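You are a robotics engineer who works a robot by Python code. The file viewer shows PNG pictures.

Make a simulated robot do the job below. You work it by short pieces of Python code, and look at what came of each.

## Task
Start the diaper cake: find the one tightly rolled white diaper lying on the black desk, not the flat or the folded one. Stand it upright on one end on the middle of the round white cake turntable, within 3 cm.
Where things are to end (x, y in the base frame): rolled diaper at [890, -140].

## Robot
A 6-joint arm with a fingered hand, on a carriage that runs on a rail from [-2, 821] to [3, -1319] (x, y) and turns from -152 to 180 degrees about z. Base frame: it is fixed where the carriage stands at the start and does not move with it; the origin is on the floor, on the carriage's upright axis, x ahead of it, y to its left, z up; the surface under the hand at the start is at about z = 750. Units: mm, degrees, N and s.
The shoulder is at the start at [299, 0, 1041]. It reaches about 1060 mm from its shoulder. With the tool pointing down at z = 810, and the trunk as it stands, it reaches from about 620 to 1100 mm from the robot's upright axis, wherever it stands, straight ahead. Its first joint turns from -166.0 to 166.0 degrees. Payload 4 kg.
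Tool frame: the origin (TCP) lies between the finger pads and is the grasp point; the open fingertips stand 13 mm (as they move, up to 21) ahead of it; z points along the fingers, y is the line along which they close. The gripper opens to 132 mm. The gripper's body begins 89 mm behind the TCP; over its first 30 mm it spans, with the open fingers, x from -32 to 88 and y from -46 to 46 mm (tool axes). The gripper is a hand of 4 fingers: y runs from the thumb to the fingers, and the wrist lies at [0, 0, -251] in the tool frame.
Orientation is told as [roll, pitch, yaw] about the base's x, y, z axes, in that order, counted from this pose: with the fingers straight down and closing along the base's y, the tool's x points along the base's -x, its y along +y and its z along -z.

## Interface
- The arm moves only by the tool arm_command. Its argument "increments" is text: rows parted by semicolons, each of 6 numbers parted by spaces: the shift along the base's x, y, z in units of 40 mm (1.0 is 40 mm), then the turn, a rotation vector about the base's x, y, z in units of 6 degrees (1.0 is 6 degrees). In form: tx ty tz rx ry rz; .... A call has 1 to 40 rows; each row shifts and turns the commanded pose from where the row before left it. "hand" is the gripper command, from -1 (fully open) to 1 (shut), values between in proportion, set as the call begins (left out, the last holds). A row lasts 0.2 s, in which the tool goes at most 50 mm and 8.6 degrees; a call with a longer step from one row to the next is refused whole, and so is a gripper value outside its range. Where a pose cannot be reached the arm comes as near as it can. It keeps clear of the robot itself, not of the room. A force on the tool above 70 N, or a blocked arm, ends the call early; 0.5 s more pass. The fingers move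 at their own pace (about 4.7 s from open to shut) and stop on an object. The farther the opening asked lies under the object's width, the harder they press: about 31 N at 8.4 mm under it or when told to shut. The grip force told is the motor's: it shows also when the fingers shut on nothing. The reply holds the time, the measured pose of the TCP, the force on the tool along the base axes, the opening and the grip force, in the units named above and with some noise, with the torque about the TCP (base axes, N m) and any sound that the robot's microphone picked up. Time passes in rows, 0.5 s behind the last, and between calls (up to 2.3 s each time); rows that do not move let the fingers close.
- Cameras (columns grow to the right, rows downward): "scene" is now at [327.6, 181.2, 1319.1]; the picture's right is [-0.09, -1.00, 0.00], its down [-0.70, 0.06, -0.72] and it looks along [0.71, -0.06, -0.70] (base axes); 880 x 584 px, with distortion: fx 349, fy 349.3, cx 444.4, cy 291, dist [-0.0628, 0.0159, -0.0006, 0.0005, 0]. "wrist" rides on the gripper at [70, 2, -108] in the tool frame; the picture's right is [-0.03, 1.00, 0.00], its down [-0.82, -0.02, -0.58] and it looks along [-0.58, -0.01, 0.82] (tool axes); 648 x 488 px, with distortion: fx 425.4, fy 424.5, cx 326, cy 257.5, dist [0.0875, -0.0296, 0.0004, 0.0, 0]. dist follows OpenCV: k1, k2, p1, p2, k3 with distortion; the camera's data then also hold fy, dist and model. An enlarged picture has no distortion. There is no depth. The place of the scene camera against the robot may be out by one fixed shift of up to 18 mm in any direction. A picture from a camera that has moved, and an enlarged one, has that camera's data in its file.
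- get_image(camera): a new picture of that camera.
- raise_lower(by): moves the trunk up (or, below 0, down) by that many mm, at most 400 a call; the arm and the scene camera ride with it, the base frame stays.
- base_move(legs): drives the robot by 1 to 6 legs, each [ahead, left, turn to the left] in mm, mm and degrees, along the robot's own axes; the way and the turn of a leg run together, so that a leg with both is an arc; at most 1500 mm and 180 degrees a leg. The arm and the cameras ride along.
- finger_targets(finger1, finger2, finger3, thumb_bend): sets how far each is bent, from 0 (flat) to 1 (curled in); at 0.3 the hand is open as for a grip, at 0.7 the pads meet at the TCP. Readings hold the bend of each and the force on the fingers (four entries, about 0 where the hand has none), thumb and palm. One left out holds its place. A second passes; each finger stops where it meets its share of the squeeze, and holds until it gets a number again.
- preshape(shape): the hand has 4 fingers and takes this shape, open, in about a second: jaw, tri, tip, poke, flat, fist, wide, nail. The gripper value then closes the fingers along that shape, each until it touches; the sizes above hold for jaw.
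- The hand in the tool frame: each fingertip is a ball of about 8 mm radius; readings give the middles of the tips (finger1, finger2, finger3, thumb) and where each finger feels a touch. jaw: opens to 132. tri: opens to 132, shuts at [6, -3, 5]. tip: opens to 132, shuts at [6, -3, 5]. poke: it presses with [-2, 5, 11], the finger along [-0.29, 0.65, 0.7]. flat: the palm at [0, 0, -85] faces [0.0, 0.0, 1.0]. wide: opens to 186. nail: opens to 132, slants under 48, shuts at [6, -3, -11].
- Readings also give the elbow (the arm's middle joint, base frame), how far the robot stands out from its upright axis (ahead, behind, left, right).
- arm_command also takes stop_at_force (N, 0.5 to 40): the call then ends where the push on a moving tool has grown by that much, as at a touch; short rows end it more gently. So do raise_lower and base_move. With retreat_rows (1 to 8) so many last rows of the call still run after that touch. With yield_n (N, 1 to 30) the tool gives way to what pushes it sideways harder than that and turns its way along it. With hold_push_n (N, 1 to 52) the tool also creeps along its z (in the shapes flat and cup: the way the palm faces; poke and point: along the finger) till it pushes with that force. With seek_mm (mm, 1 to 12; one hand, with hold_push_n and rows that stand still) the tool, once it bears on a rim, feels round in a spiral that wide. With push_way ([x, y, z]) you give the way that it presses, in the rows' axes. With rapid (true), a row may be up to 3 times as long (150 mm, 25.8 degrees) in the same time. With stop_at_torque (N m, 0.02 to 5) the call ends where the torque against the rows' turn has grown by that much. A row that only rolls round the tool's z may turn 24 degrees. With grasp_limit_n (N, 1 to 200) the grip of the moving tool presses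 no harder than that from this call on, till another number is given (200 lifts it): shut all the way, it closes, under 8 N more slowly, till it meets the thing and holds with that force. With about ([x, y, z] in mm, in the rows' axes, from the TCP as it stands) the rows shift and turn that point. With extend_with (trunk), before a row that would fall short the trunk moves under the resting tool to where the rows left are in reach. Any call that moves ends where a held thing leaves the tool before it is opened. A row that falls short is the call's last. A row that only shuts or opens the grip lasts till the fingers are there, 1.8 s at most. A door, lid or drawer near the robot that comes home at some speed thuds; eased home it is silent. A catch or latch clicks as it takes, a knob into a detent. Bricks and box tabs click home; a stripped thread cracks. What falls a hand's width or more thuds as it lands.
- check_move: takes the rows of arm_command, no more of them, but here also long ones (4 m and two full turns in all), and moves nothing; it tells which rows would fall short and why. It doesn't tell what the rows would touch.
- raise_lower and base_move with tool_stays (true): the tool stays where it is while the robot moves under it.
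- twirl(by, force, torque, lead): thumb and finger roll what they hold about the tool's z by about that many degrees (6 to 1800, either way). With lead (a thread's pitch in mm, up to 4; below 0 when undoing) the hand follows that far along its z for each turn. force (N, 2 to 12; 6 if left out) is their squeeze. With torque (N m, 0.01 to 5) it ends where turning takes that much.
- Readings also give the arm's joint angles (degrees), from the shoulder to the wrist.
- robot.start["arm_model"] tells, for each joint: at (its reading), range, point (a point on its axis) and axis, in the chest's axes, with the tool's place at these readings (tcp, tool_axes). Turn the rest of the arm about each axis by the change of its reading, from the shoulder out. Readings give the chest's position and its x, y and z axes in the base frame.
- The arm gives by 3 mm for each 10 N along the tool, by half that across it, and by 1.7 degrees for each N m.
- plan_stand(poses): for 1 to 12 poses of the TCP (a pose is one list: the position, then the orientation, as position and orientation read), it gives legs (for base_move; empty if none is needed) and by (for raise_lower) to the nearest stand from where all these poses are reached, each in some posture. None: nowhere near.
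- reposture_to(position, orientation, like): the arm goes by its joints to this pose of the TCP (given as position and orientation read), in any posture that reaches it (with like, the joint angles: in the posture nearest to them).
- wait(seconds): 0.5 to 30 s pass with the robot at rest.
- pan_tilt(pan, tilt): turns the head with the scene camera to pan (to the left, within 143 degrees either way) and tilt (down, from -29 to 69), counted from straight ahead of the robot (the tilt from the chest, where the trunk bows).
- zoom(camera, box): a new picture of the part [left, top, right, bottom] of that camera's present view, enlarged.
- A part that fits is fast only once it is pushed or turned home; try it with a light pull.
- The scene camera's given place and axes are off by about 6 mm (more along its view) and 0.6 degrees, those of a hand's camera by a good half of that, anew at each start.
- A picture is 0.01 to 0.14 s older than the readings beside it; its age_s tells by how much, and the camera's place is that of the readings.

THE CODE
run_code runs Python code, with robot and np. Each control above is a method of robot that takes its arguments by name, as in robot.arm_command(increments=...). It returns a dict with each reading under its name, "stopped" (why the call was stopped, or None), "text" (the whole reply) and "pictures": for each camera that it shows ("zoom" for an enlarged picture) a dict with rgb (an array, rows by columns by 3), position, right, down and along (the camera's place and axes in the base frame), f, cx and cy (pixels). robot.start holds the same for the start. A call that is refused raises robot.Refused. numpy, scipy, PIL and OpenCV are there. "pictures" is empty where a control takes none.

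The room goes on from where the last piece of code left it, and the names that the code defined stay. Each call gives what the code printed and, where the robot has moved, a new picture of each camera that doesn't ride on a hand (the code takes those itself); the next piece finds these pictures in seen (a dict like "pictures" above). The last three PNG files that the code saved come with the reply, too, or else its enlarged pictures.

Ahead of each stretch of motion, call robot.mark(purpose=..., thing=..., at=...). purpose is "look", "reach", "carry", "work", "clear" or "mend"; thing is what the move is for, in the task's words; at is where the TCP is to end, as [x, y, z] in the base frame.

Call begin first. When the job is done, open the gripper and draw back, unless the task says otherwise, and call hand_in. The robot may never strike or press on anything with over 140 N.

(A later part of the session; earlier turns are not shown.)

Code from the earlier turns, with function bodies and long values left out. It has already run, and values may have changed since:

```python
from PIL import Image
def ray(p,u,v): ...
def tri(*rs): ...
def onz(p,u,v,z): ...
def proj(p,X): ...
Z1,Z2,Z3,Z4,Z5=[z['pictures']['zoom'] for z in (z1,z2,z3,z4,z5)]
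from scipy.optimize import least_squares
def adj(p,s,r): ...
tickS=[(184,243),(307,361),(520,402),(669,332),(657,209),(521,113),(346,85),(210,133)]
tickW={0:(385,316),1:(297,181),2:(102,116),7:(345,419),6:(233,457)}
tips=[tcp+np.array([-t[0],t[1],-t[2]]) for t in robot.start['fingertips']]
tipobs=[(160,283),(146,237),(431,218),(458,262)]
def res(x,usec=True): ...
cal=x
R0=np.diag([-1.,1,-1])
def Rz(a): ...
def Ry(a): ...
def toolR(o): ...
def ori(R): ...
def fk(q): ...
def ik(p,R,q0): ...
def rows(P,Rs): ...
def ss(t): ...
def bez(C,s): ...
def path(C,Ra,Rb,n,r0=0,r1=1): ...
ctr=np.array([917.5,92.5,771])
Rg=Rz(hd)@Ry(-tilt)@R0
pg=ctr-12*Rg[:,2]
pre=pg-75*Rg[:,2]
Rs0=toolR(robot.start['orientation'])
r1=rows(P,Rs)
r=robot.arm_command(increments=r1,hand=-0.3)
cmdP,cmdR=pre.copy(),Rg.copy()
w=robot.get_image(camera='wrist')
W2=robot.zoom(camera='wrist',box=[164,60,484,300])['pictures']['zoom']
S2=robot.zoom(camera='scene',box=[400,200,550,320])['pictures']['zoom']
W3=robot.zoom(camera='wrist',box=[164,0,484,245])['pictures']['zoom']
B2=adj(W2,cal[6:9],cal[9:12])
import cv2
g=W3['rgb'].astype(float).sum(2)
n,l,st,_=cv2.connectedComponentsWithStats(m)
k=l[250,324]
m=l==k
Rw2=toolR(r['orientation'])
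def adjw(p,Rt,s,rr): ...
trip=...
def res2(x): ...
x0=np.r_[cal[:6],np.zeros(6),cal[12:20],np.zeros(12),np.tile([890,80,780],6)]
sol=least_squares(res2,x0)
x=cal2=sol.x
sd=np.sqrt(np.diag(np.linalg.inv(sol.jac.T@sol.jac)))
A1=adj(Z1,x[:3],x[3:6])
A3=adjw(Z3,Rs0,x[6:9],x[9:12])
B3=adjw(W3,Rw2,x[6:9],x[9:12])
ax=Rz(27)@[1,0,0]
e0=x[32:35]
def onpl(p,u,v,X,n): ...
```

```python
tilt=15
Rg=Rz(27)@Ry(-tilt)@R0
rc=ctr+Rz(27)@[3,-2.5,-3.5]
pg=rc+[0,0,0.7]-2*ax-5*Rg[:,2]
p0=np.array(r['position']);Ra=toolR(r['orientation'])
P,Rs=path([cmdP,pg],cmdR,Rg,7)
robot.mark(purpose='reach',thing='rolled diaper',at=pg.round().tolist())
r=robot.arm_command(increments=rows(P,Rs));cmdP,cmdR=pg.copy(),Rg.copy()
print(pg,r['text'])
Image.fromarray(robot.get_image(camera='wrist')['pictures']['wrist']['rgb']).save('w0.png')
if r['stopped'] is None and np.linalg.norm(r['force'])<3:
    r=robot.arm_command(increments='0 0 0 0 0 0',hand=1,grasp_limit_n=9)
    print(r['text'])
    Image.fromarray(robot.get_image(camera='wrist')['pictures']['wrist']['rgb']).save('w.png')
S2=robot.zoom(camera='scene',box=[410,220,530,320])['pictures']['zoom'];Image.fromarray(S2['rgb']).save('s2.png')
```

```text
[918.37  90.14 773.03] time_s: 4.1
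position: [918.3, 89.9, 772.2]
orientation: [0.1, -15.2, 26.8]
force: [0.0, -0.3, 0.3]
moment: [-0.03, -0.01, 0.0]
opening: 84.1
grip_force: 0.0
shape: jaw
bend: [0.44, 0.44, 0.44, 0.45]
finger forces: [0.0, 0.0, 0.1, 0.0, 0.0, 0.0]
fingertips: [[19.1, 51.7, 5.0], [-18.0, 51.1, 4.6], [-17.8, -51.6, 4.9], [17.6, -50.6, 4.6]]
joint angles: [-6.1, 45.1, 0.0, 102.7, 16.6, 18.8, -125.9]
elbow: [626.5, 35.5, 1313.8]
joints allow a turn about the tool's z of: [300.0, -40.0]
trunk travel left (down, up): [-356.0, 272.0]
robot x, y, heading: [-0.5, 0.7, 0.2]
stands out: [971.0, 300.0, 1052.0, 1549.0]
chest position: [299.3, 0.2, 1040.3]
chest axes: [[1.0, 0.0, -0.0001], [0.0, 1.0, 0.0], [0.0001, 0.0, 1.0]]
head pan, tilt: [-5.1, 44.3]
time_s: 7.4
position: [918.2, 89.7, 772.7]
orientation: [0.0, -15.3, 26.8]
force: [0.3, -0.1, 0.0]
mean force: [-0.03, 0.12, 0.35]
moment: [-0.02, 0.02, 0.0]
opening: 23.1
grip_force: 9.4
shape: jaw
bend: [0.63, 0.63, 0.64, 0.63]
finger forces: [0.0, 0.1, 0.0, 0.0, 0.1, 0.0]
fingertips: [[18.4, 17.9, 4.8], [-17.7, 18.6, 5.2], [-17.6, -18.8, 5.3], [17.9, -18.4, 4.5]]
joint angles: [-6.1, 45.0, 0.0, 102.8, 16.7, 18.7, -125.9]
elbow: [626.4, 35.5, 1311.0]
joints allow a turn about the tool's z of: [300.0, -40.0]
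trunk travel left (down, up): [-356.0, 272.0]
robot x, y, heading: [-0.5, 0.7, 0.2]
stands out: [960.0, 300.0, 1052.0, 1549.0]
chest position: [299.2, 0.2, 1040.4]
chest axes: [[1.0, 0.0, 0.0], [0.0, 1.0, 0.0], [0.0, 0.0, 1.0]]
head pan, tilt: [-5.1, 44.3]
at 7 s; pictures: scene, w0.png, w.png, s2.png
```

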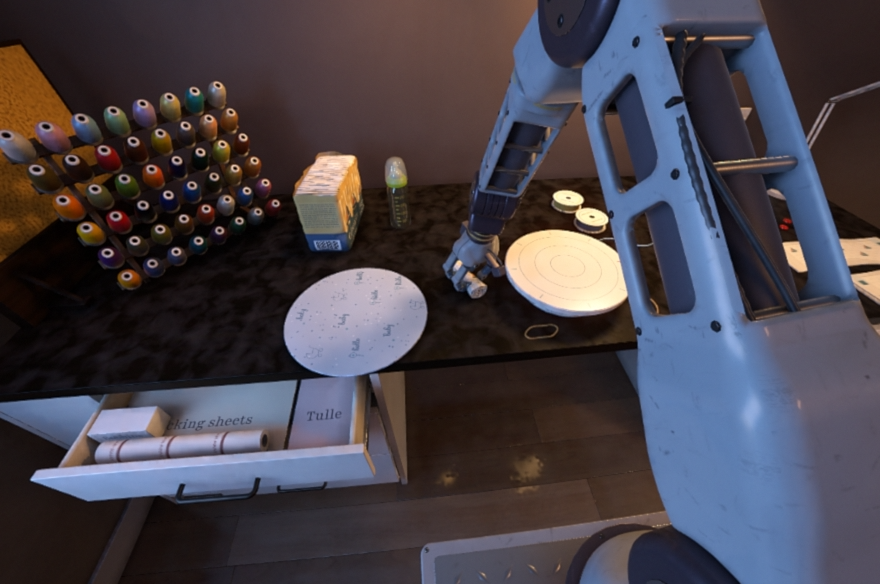

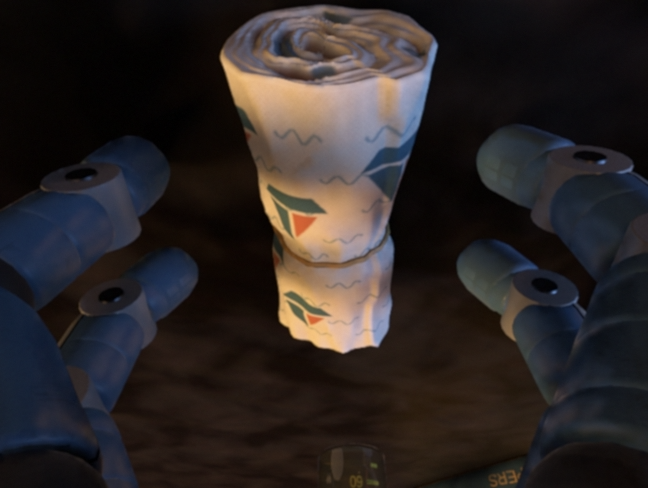

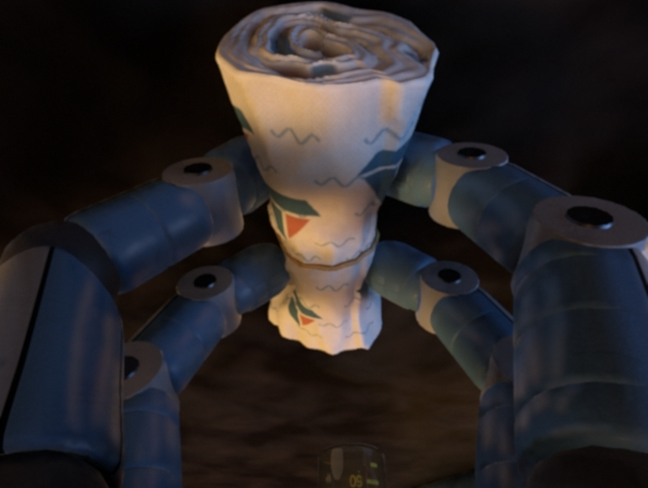

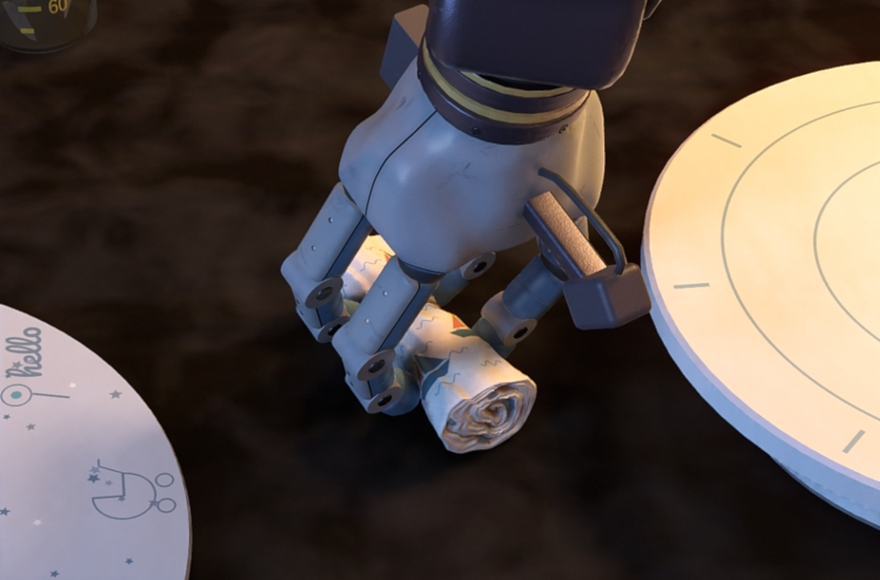

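```python
Wg=robot.zoom(camera='wrist',box=[84,0,564,362])['pictures']['zoom']
Rm=toolR(r['orientation']);pm=np.array(r['position'])
c_t=Rm.T@(rc-pm);a_t=Rm.T@ax
h=-100
Rp=Rz(h+180)@Ry(90-15.2)@R0
goal=np.array([890.5,-138,812])
pp=goal+[0,0,54+22]-Rp@c_t
P,Rs=path([cmdP,cmdP+[0,0,170],pp+[0,40,60],pp],cmdR,Rp,22,0.08,0.97)
q=np.array(r['joint angles'])
for a,b in zip(P,Rs):
    q,c=ik(a,b,q);lo=a+b@(c_t+54*a_t)
    print(a.round(),lo.round(),np.hypot(*(lo-goal)[:2]).round(),q.round(),fk(q)[2][5].round())
r2=rows(P,Rs)
print(Rp@a_t,robot.check_move(increments=r2)['text'])
```

```text
[918.  90. 773.] [969. 117. 768.] 267.0 [  -6.   45.    0.  102.   16.   19. -126.] [ 860.   61. 1016.]
[918.  90. 776.] [969. 117. 771.] 267.0 [  -6.   45.    0.  102.   16.   19. -125.] [ 860.   61. 1019.]
[918.  90. 785.] [969. 116. 779.] 266.0 [  -6.   44.   -0.  102.   15.   20. -125.] [ 860.   60. 1028.]
[918.  89. 798.] [969. 116. 791.] 266.0 [  -6.   43.   -0.  102.   12.   23. -122.] [ 863.   62. 1042.]
[918.  86. 814.] [968. 114. 805.] 263.0 [  -7.   41.   -0.  101.    7.   26. -118.] [ 869.   67. 1060.]
[917.  81. 832.] [966. 110. 820.] 259.0 [  -7.   40.   -0.   99.    2.   32. -115.] [ 877.   73. 1080.]
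[916.  74. 851.] [963. 103. 835.] 252.0 [  -8.   40.   -0.   96.   -3.   38. -112.] [ 888.   79. 1100.]
[915.  63. 869.] [960.  93. 848.] 241.0 [  -8.   40.   -0.   93.   -8.   45. -112.] [ 899.   86. 1119.]
[913.  49. 885.] [955.  79. 860.] 227.0 [  -9.   40.   -0.   90.  -12.   52. -112.] [ 911.   92. 1133.]
[910.  33. 899.] [949.  62. 868.] 209.0 [  -9.   41.   -0.   86.  -17.   59. -113.] [ 922.   98. 1142.]
[908.  14. 910.] [943.  42. 874.] 188.0 [  -9.   42.   -0.   84.  -21.   65. -115.] [ 932.  103. 1144.]
[905.  -6. 919.] [936.  20. 877.] 164.0 [  -9.   43.   -0.   82.  -26.   71. -117.] [ 941.  106. 1141.]
[902. -27. 924.] [929.  -4. 878.] 140.0 [ -10.   45.   -0.   81.  -32.   75. -119.] [ 947.  109. 1130.]
[900. -48. 925.] [921. -28. 876.] 115.0 [ -10.   46.   -0.   80.  -37.   78. -121.] [ 951.  110. 1114.]
[897. -67. 925.] [915. -51. 872.] 91.0 [ -10.   48.   -0.   80.  -42.   81. -122.] [ 952.  111. 1093.]
[896. -84. 922.] [908. -72. 867.] 68.0 [ -10.   50.   -0.   81.  -47.   83. -124.] [ 951.  111. 1070.]
[894. -99. 917.] [903. -91. 860.] 49.0 [ -10.   52.   -0.   82.  -52.   85. -124.] [ 949.  111. 1045.]
[ 893. -110.  912.] [ 898. -106.  854.] 33.0 [ -10.   53.    0.   82.  -56.   86. -125.] [ 945.  110. 1021.]
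[ 892. -119.  906.] [ 895. -119.  848.] 20.0 [ -10.   55.    0.   83.  -60.   88. -125.] [942. 109. 999.]
[ 892. -126.  900.] [ 893. -128.  842.] 10.0 [ -10.   56.    0.   84.  -63.   88. -125.] [938. 108. 980.]
[ 892. -130.  896.] [ 891. -134.  838.] 4.0 [ -10.   57.    0.   84.  -64.   89. -125.] [935. 107. 966.]
[ 892. -132.  893.] [ 890. -137.  835.] 1.0 [ -10.   58.    0.   84.  -65.   89. -125.] [934. 107. 959.]
[ 892. -133.  892.] [ 890. -138.  834.] 0.0 [  -9.   58.    0.   84.  -66.   89. -125.] [934. 106. 958.]
[-0. -0. -1.] every row is in reach
fingertips at the last pose, as now bent (base frame): [[871.0, -140.0, 908.0], [872.0, -131.0, 873.0], [910.0, -138.0, 873.0], [907.0, -147.0, 908.0]]
at 7 s; pictures: scene, 024_zoom.png
```

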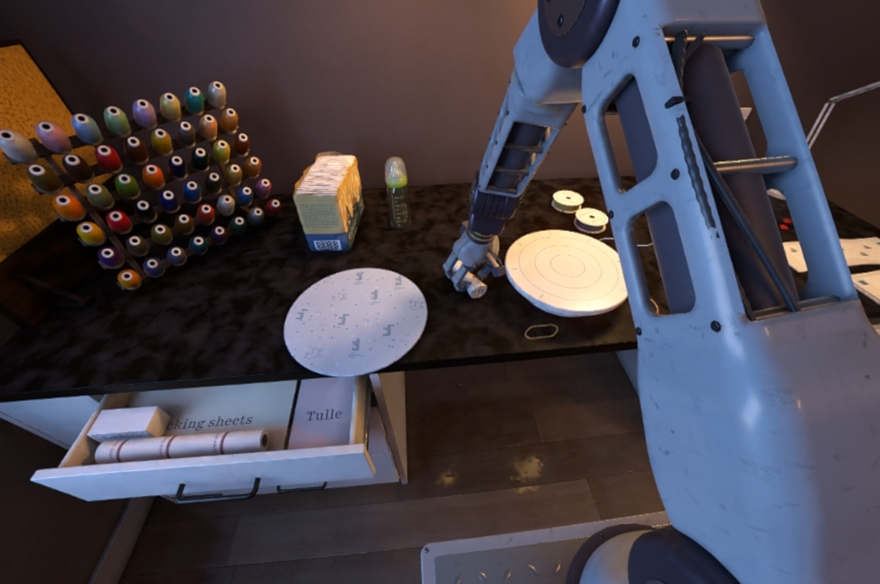

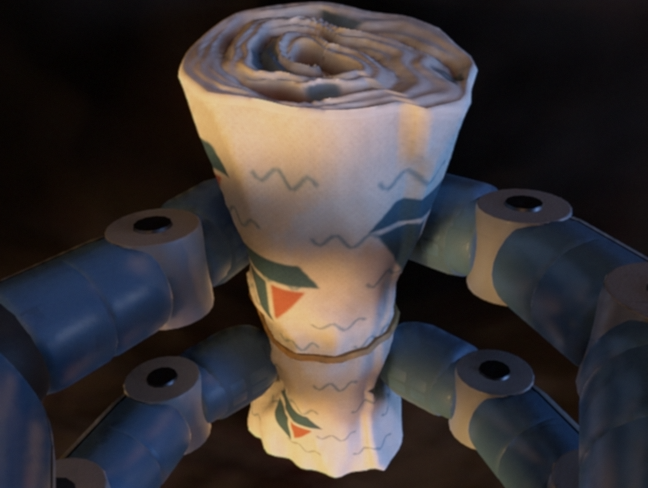

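```python
robot.mark(purpose='carry',thing='rolled diaper',at=(pp-[0,0,22]).round().tolist())
r=robot.arm_command(increments=r2);cmdP,cmdR=pp.copy(),Rp.copy()
print(r['text'])
Wh=robot.zoom(camera='wrist',box=[84,0,564,362])['pictures']['zoom'];Image.fromarray(Wh['rgb']).save('wh.png')
Wf=robot.zoom(camera='wrist',box=[0,0,648,488])['pictures']['zoom'];Image.fromarray(Wf['rgb']).save('wf.png')
S3=robot.zoom(camera='scene',box=[510,185,650,295])['pictures']['zoom'];Image.fromarray(S3['rgb']).save('s3.png')
```

```text
time_s: 12.2
position: [891.8, -135.2, 890.8]
orientation: [-0.9, 74.8, 79.4]
force: [0.3, 0.2, -0.9]
moment: [0.02, 0.03, -0.01]
opening: 22.4
grip_force: 9.3
shape: jaw
bend: [0.64, 0.64, 0.64, 0.63]
finger forces: [0.0, 0.0, 0.1, 0.1, 0.0, 0.1]
fingertips: [[18.0, 17.8, 5.0], [-18.3, 18.3, 5.0], [-17.9, -18.8, 5.2], [18.0, -16.6, 4.8]]
joint angles: [-9.3, 58.2, 0.0, 84.4, -65.9, 89.2, -124.9]
elbow: [675.5, 62.5, 1227.7]
joints allow a turn about the tool's z of: [290.0, -40.0]
trunk travel left (down, up): [-356.0, 272.0]
robot x, y, heading: [-0.5, 0.7, 0.2]
stands out: [992.0, 300.0, 1052.0, 1549.0]
chest position: [299.2, 0.2, 1040.4]
chest axes: [[1.0, 0.0, 0.0001], [0.0, 1.0, 0.0], [-0.0001, 0.0, 1.0]]
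head pan, tilt: [-5.1, 44.3]
at 12 s; pictures: scene, wh.png, wf.png, s3.png
```

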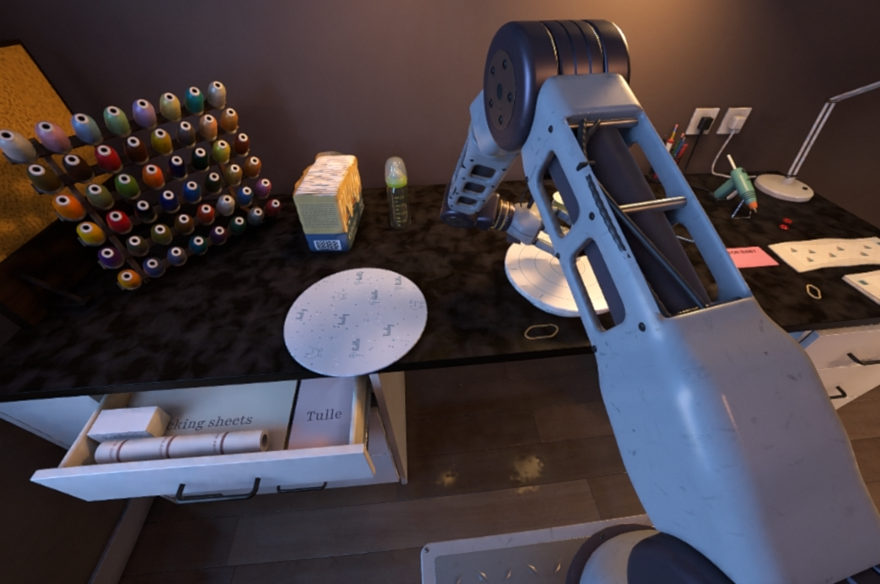

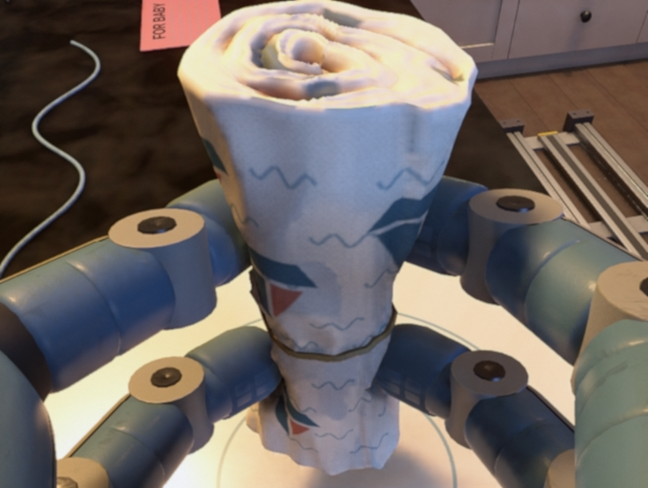

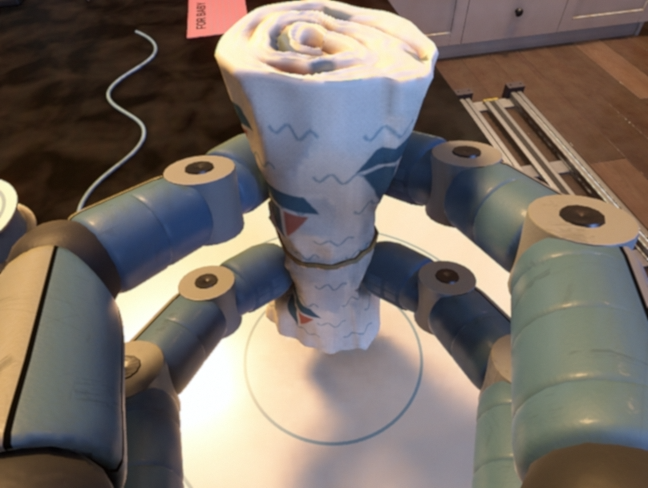

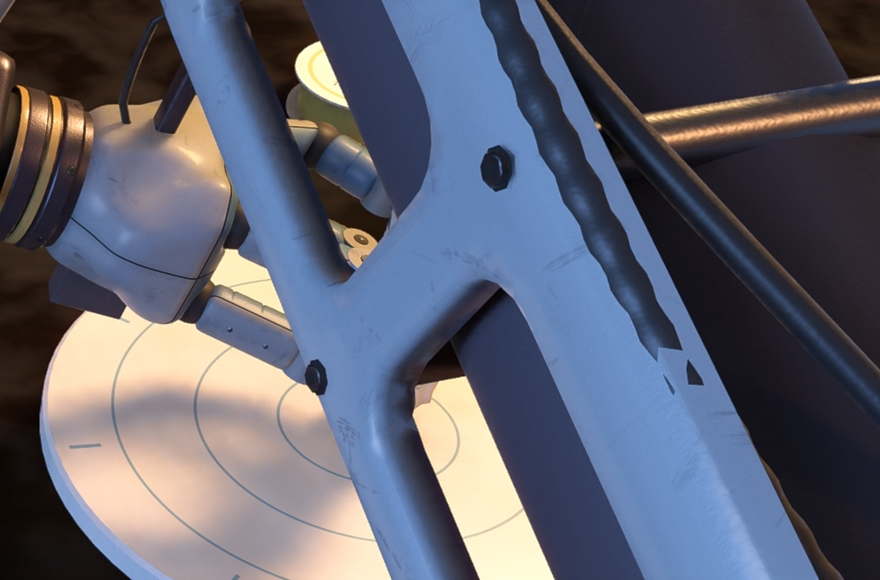

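```python
Rm2=toolR(r['orientation']);pm2=np.array(r['position'])
def circ(P):
    P=np.array(P)[:,:2];s=np.linalg.lstsq(np.c_[2*P,np.ones(len(P))],(P**2).sum(1),rcond=None)[0]
    return s[:2],np.sqrt(s[2]+s[:2]@s[:2]).round(2)
A5=adj(Z5,cal2[:3],cal2[3:6])
print('scene ring',circ([onz(A5,*a,812) for a in [(347,215),(500,240),(440,275),(400,180),(380,258),(480,205)]]))
Bf=adjw(Wf,Rm2,cal2[6:9],cal2[9:12])
for z in (806,812,818):
    print(z,[circ([onz(p,*a,z) for a in [(245,365),(422,362),(333,443),(270,420),(400,416),(404,313),(262,317)]]) for p in (Wf,Bf)])
print('axis',Rm2@a_t,'bottom',pm2+Rm2@(c_t+54*a_t))
# in-hand axis from silhouettes of both ends (44-45 mm wide)
Bh=adjw(Wh,Rm2,cal2[6:9],cal2[9:12])
for a,b,wd in (((178,73),(477,70),46),((247,420),(400,428),45)):
    o,d1=ray(Bh,*a);_,d2=ray(Bh,*b);L=wd/np.linalg.norm(d1-d2);print(o+L*(d1+d2)/2)
```

```text
scene ring (array([ 891.11, -134.85]), np.float64(37.52))
806 [(array([ 889.75, -142.67]), np.float64(39.84)), (array([ 889.64, -140.64]), np.float64(39.02))]
812 [(array([ 890.25, -139.64]), np.float64(38.51)), (array([ 890.13, -137.59]), np.float64(37.68))]
818 [(array([ 890.72, -136.57]), np.float64(37.16)), (array([ 890.61, -134.58]), np.float64(36.36))]
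axis [ 0. -0. -1.] bottom [ 890.63 -140.38  833.16]
[ 889.1  -139.64  940.25]
[ 892.85 -141.85  835.81]
at 12 s; pictures: none, as the robot has not moved
```

```python
steps=np.array([4,4.5,4,3.5,2.5,2,1.2,0.8])
P=[cmdP+np.array([-0.5,2,-22.5])*s/22.5 for s in np.r_[0,np.cumsum(steps)]]
r=robot.arm_command(increments=rows(P,[cmdR]*len(P)),stop_at_force=2)
print(r['text'])
Wl=robot.zoom(camera='wrist',box=[214,240,454,420])['pictures']['zoom'];Image.fromarray(Wl['rgb']).save('wh.png')
Wf2=robot.zoom(camera='wrist',box=[0,0,648,488])['pictures']['zoom'];Image.fromarray(Wf2['rgb']).save('wf.png')
S3=robot.zoom(camera='scene',box=[530,225,620,295])['pictures']['zoom'];Image.fromarray(S3['rgb']).save('s3.png')
```

```text
time_s: 14.2
position: [890.4, -132.8, 869.3]
orientation: [-0.9, 74.8, 79.4]
force: [0.3, 0.7, -0.6]
moment: [-0.02, -0.01, 0.0]
opening: 22.4
grip_force: 9.4
shape: jaw
bend: [0.64, 0.64, 0.64, 0.63]
finger forces: [0.1, 0.1, 0.1, 0.1, 0.1, 0.0]
fingertips: [[18.0, 17.8, 5.0], [-18.3, 18.3, 5.0], [-17.9, -18.8, 5.2], [18.0, -16.6, 4.8]]
joint angles: [-9.6, 60.4, 0.0, 83.7, -65.7, 88.6, -123.4]
elbow: [685.3, 63.9, 1214.0]
joints allow a turn about the tool's z of: [290.0, -40.0]
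trunk travel left (down, up): [-356.0, 272.0]
robot x, y, heading: [-0.5, 0.7, 0.2]
stands out: [991.0, 300.0, 1052.0, 1549.0]
chest position: [299.3, 0.2, 1040.3]
chest axes: [[1.0, 0.0, 0.0], [0.0, 1.0, 0.0], [0.0, 0.0, 1.0]]
head pan, tilt: [-5.1, 44.3]
at 14 s; pictures: scene, wh.png, wf.png, s3.png
```

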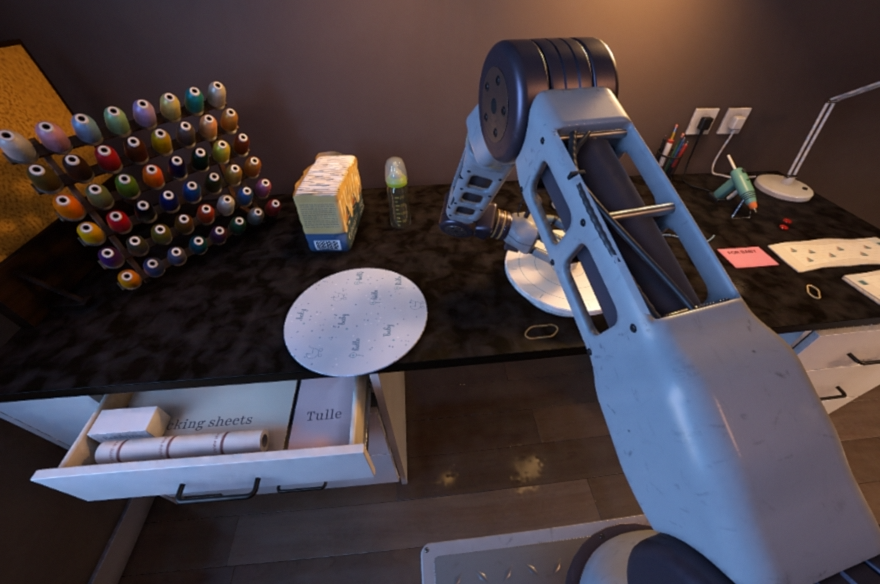

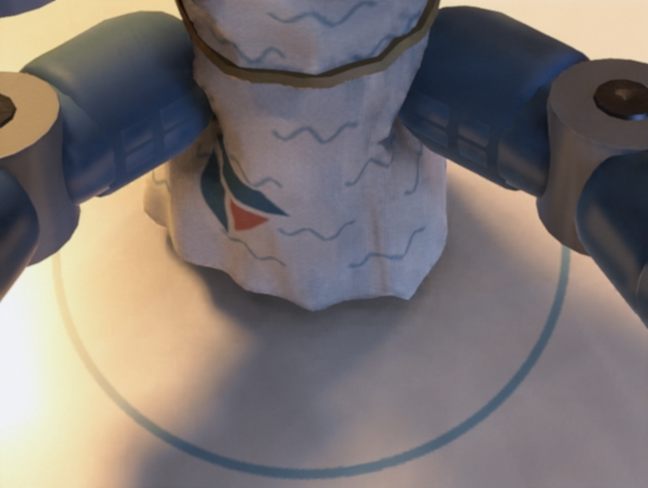

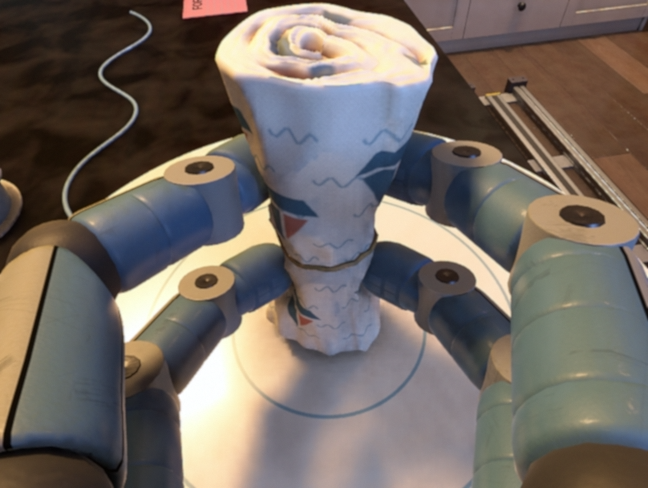

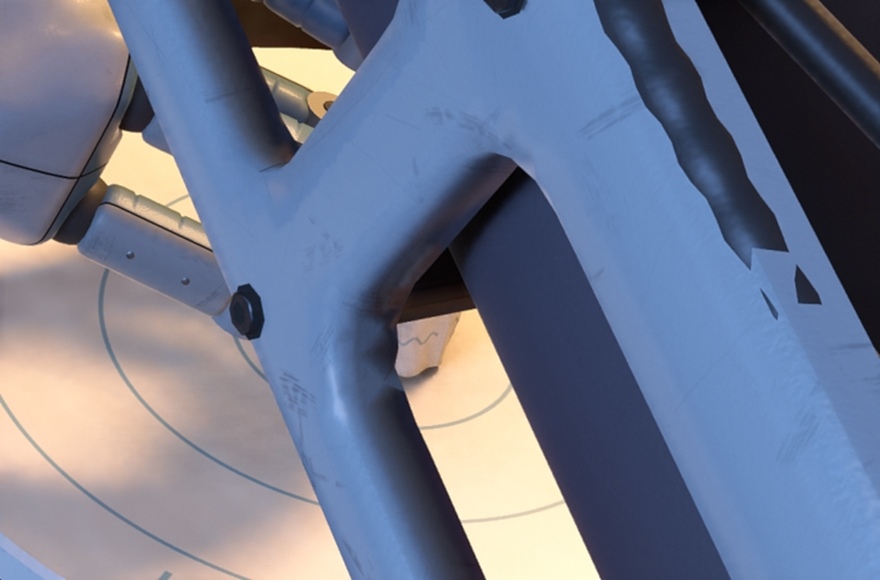

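```python
Rm3=toolR(r['orientation']);pm3=np.array(r['position'])
Bg=adjw(Wg,Rm,cal2[6:9],cal2[9:12]);Bl=adjw(Wl,Rm3,cal2[6:9],cal2[9:12])
for a,b,c in (((454,412),(391,453),(384,470)),((410,436),(343,461),(333,477))):
    X,e=tri(ray(A3,*a),ray(B3,*b),ray(Bg,*c));Y=pm3+Rm3@Rm.T@(X-pm);print(X,e,Y,proj(Bl,Y))
for z in (809,812,815):
    print(z,circ([onz(Bl,*a,z) for a in [(57,270),(567,255),(310,473),(165,437),(470,425),(95,378),(540,345)]]))
```

```text
[960.7 128.9 782. ] [2.2, 0.8, 3.0] [ 876.58 -121.09  813.61] [430.27 292.14]
[966.8 116.9 784.2] [2.3, 1.3, 3.6] [ 890.22 -121.2   813.63] [334.41 308.37]
809 (array([ 890.75, -138.67]), np.float64(38.38))
812 (array([ 891.01, -136.82]), np.float64(37.59))
815 (array([ 891.25, -134.99]), np.float64(36.81))
at 14 s; pictures: none, as the robot has not moved
```

```python
r=robot.arm_command(increments='0 0 -0.025 0 0 0; 0 0 -0.025 0 0 0; 0 0 -0.015 0 0 0; 0 0 -0.01 0 0 0; 0 0 0 0 0 0; 0 0 0 0 0 0',stop_at_force=1.5)
print(r['text'])
Wl=robot.zoom(camera='wrist',box=[214,240,454,420])['pictures']['zoom'];Image.fromarray(Wl['rgb']).save('wh.png')
Wf2=robot.zoom(camera='wrist',box=[0,0,648,488])['pictures']['zoom'];Image.fromarray(Wf2['rgb']).save('wf.png')
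S3=robot.zoom(camera='scene',box=[530,225,620,295])['pictures']['zoom'];Image.fromarray(S3['rgb']).save('s3.png')
```

```text
time_s: 15.6
position: [889.8, -130.1, 866.8]
orientation: [-0.9, 74.8, 79.4]
force: [0.8, -0.8, 0.4]
mean force: [0.4, -0.21, 0.36]
moment: [-0.02, -0.03, 0.03]
opening: 22.4
grip_force: 9.1
shape: jaw
bend: [0.64, 0.64, 0.64, 0.63]
finger forces: [0.1, 0.0, 0.0, 0.0, 0.0, 0.0]
fingertips: [[18.0, 17.8, 5.0], [-17.3, 17.6, 4.2], [-17.9, -18.8, 5.2], [18.0, -16.6, 4.8]]
joint angles: [-9.6, 60.6, 0.0, 83.7, -65.7, 88.6, -123.2]
elbow: [683.5, 63.8, 1212.9]
joints allow a turn about the tool's z of: [290.0, -40.0]
trunk travel left (down, up): [-356.0, 272.0]
robot x, y, heading: [-0.5, 0.7, 0.2]
stands out: [991.0, 300.0, 1052.0, 1549.0]
chest position: [299.2, 0.2, 1040.4]
chest axes: [[1.0, 0.0, 0.0], [0.0, 1.0, 0.0], [0.0, 0.0, 1.0]]
head pan, tilt: [-5.1, 44.3]
at 16 s; pictures: scene, wh.png, wf.png, s3.png
```

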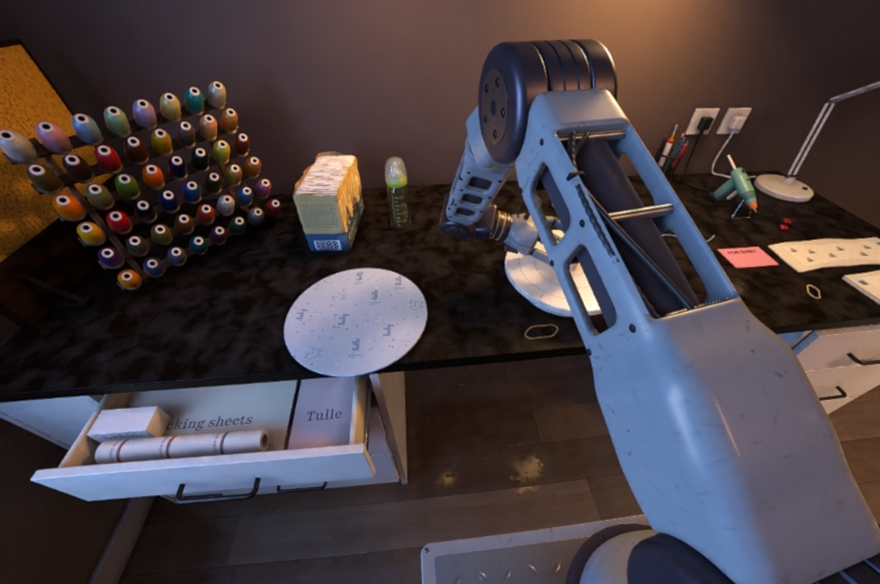

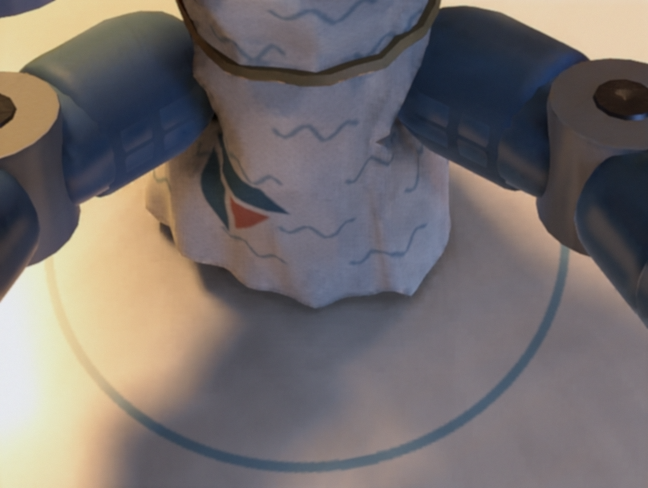

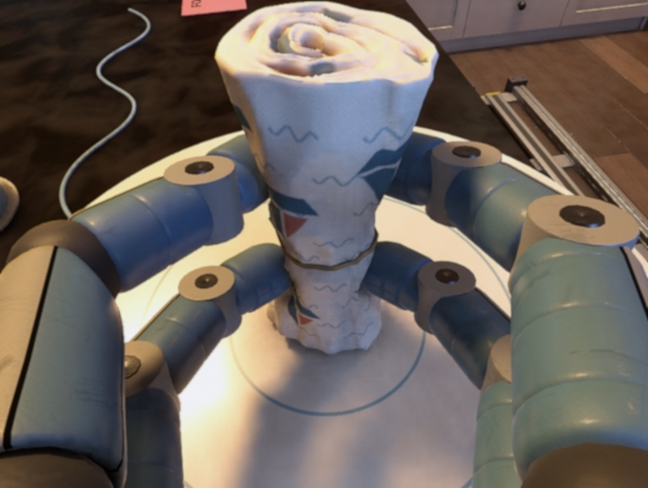

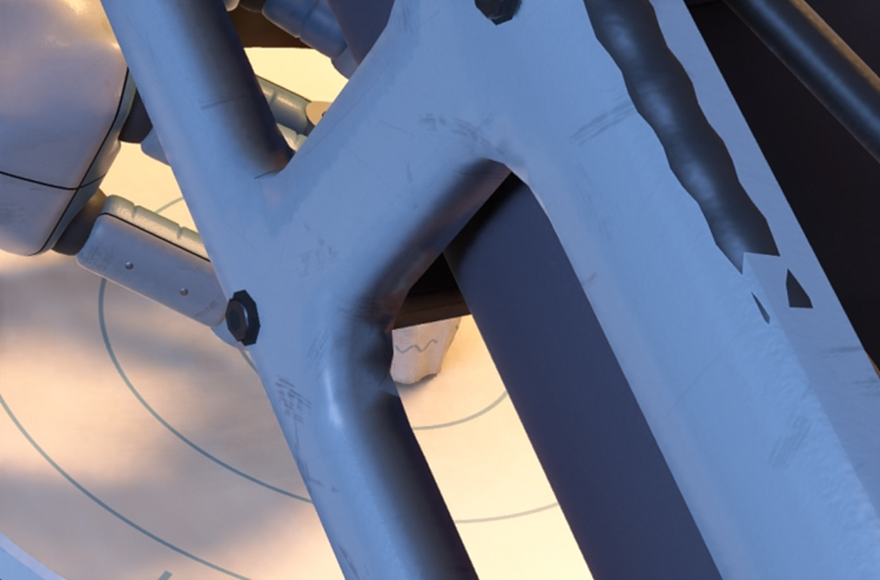

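```python
pnow=np.array(r['position'])
pend=pnow+np.array([0,170,95])
robot.mark(purpose='clear',thing='rolled diaper',at=pend.round().tolist())
r=robot.arm_command(increments='0 0 0 0 0 0',hand=-0.3)
print(r['text'])
Wf2=robot.zoom(camera='wrist',box=[0,0,648,488])['pictures']['zoom'];Image.fromarray(Wf2['rgb']).save('wf.png')
q=np.array(r['joint angles'])
for d in ([0,170,95],[-40,170,110],[20,150,70]):
    qq,c=ik(pnow+d,Rp,q);print(d,qq,fk(qq)[2][3],fk(qq)[2][5])
```

```text
time_s: 16.8
position: [889.8, -130.2, 866.8]
orientation: [-0.9, 74.8, 79.4]
force: [0.2, 0.4, -0.6]
mean force: [0.11, -0.25, 0.27]
moment: [0.02, -0.02, 0.0]
opening: 86.5
grip_force: 0.3
shape: jaw
bend: [0.44, 0.44, 0.44, 0.44]
finger forces: [0.0, 0.1, 0.1, 0.0, 0.0, 0.0]
fingertips: [[17.5, 51.9, 5.1], [-17.8, 50.9, 4.9], [-18.1, -51.3, 4.6], [18.5, -51.3, 5.0]]
joint angles: [-9.6, 60.6, 0.0, 83.7, -65.7, 88.5, -123.2]
elbow: [683.5, 63.8, 1212.9]
joints allow a turn about the tool's z of: [290.0, -40.0]
trunk travel left (down, up): [-356.0, 272.0]
robot x, y, heading: [-0.5, 0.7, 0.2]
stands out: [991.0, 300.0, 1052.0, 1549.0]
chest position: [299.2, 0.2, 1040.4]
chest axes: [[1.0, 0.0, 0.0], [0.0, 1.0, 0.0], [0.0, 0.0, 1.0]]
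head pan, tilt: [-5.1, 44.3]
[0, 170, 95] [ -23.77   56.94    0.     72.95  -55.81  104.09 -131.13] [ 644.42  152.22 1238.08] [ 931.94  278.81 1027.74]
[-40, 170, 110] [ -25.18   51.31   -0.     82.52  -53.96  102.68 -127.2 ] [ 621.37  151.64 1274.15] [ 891.95  278.81 1042.74]
[20, 150, 70] [ -21.61   60.5     0.     69.61  -57.37  102.59 -131.88] [ 660.62  143.4  1214.28] [ 951.94  258.81 1002.74]
at 17 s; pictures: scene, wf.png
```

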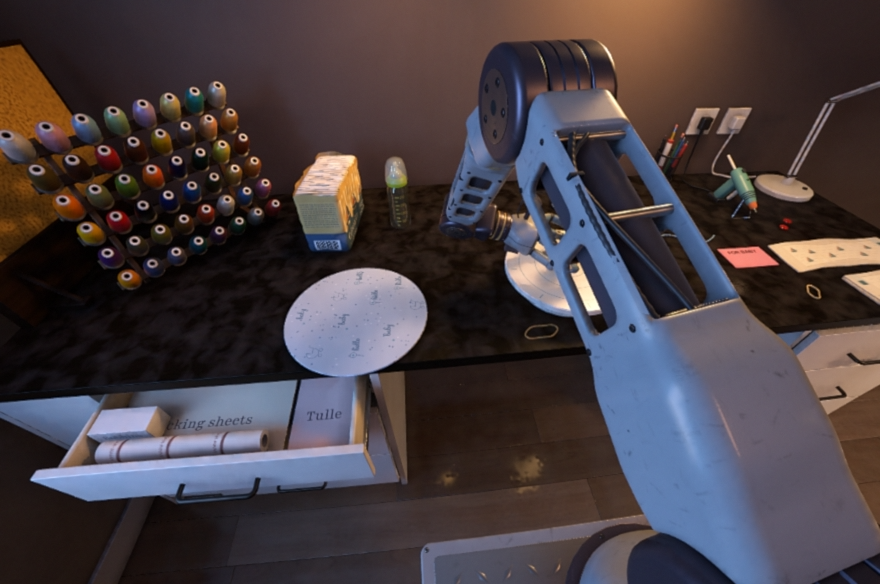

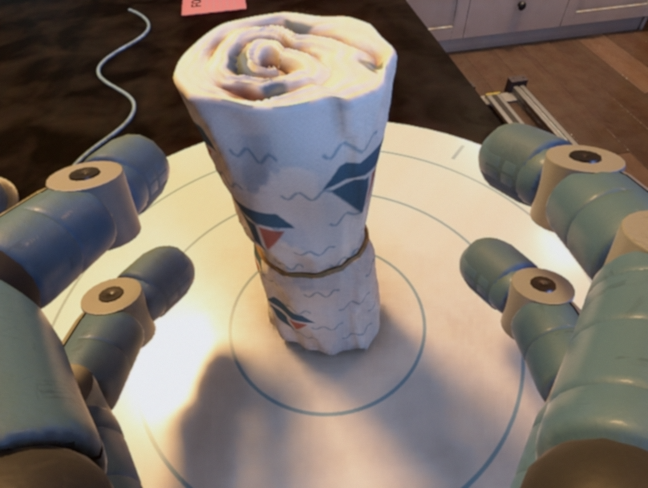

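```python
z=robot.zoom(camera='wrist',box=[0,0,648,488]);print(z['text']);Image.fromarray(z['pictures']['zoom']['rgb']).save('wa.png')
r=robot.wait(seconds=0.5)
z=robot.zoom(camera='wrist',box=[0,0,648,488]);print(r['time_s']);Image.fromarray(z['pictures']['zoom']['rgb']).save('wb.png')
```

```text
1.02 times; it has an f, cx and cy of its own
17.4
at 17 s; pictures: scene, wa.png, wb.png
```

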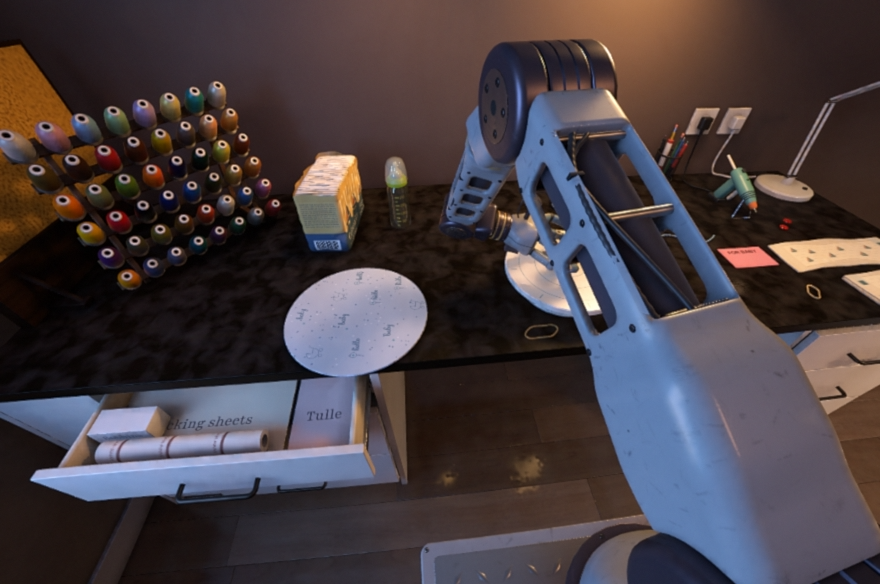

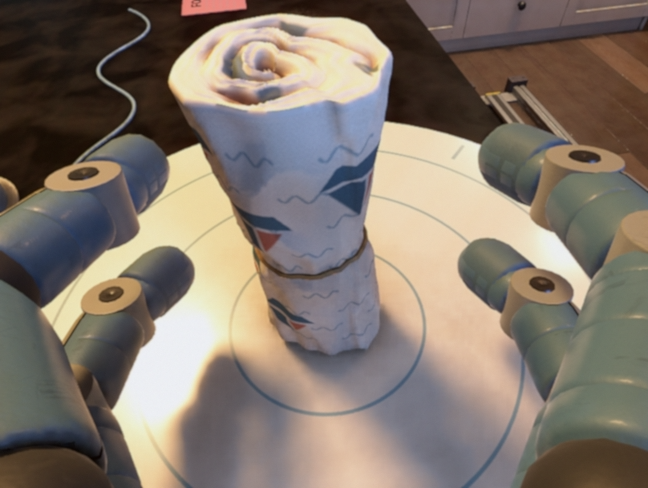

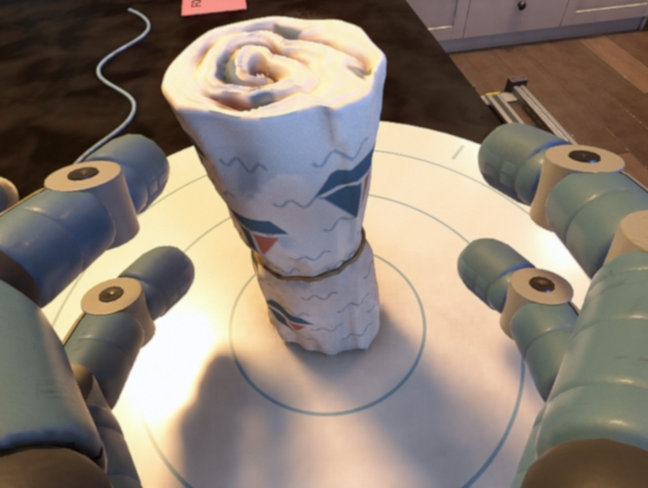

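```python
def track(a,b,box):
    a=cv2.cvtColor(a,cv2.COLOR_RGB2GRAY);b=cv2.cvtColor(b,cv2.COLOR_RGB2GRAY)
    m=cv2.matchTemplate(b,a[box[1]:box[3],box[0]:box[2]],cv2.TM_CCOEFF_NORMED);_,s,_,l=cv2.minMaxLoc(m);return l[0]-box[0],l[1]-box[1],round(s,2)
ia=np.array(Image.open('wa.png'));ib=np.array(Image.open('wb.png'))
box=(200,30,370,120)
print(Wf2['age_s'],track(Wf2['rgb'],ia,box),track(Wf2['rgb'],ib,box))
z=robot.zoom(camera='wrist',box=[0,0,648,488]);print(z.get('time_s'),track(Wf2['rgb'],z['pictures']['zoom']['rgb'],box))
r=robot.wait(seconds=0.5)
z=robot.zoom(camera='wrist',box=[0,0,648,488]);print(r['time_s'],track(Wf2['rgb'],z['pictures']['zoom']['rgb'],box));Image.fromarray(z['pictures']['zoom']['rgb']).save('wc.png')
Wl=robot.zoom(camera='wrist',box=[214,240,454,420])['pictures']['zoom'];Image.fromarray(Wl['rgb']).save('wh.png')
```

```text
0.091 (-5, 4, 0.98) (-12, 9, 0.93)
None (-12, 9, 0.93)
17.9 (-18, 13, 0.89)
at 18 s; pictures: scene, wc.png, wh.png
```

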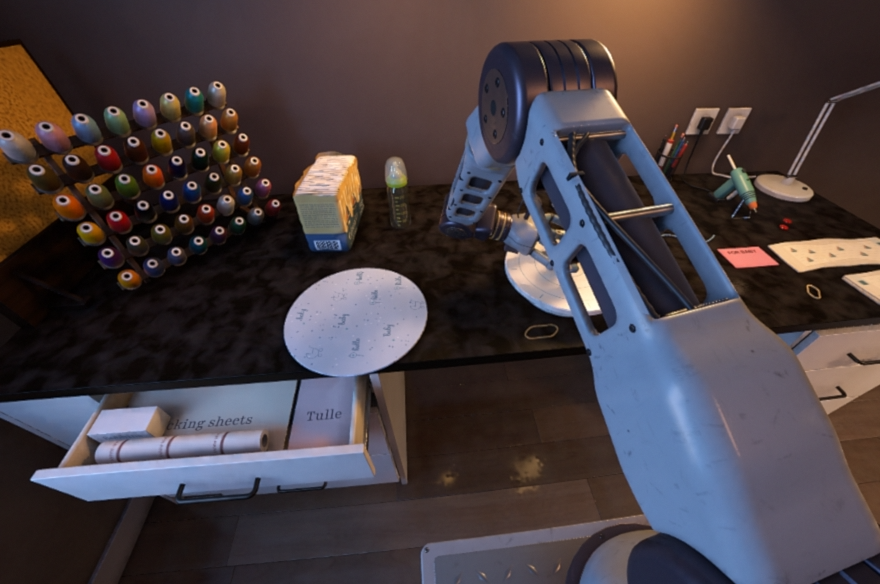

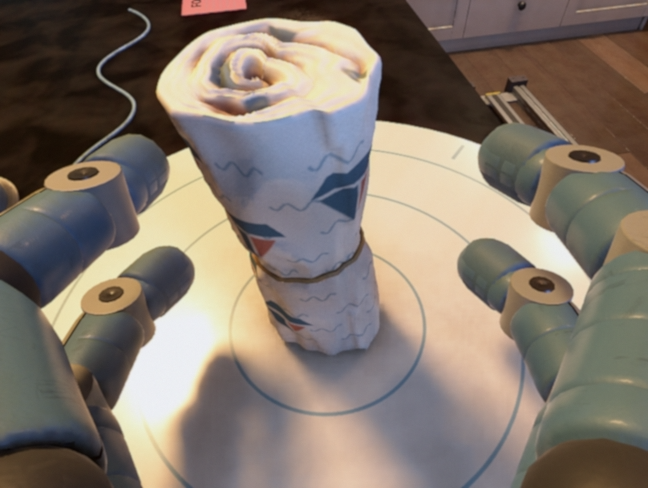

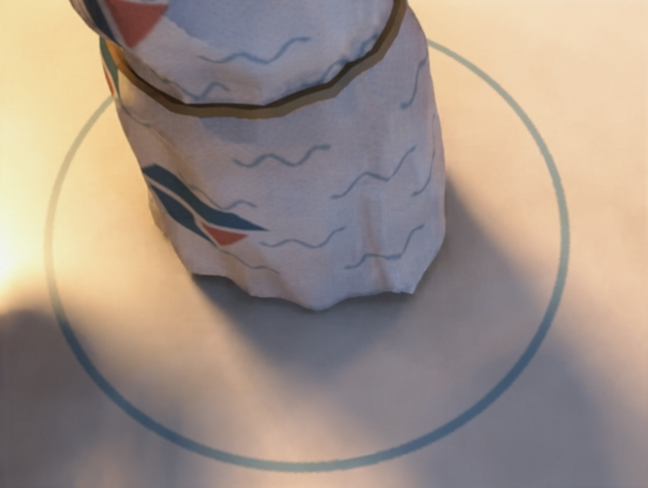

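```python
prev=z['pictures']['zoom']['rgb'];box=(180,35,360,130)
for i in range(4):
    r=robot.wait(seconds=0.5)
    z=robot.zoom(camera='wrist',box=[0,0,648,488]);cur=z['pictures']['zoom']['rgb']
    t=track(prev,cur,box);print(r['time_s'],t);prev=cur
    if np.hypot(*t[:2])>7.5 or np.hypot(*t[:2])<0.5:break
Image.fromarray(cur).save('wc.png')
Wl=robot.zoom(camera='wrist',box=[214,240,454,420])['pictures']['zoom'];Image.fromarray(Wl['rgb']).save('wh.png')
S3=robot.zoom(camera='scene',box=[530,225,620,295])['pictures']['zoom'];Image.fromarray(S3['rgb']).save('s3.png')
```

```text
18.4 (-4, 3, 0.98)
18.9 (-3, 3, 0.98)
19.4 (-2, 2, 0.99)
20.0 (0, 0, 1.0)
at 20 s; pictures: scene, wc.png, wh.png, s3.png
```

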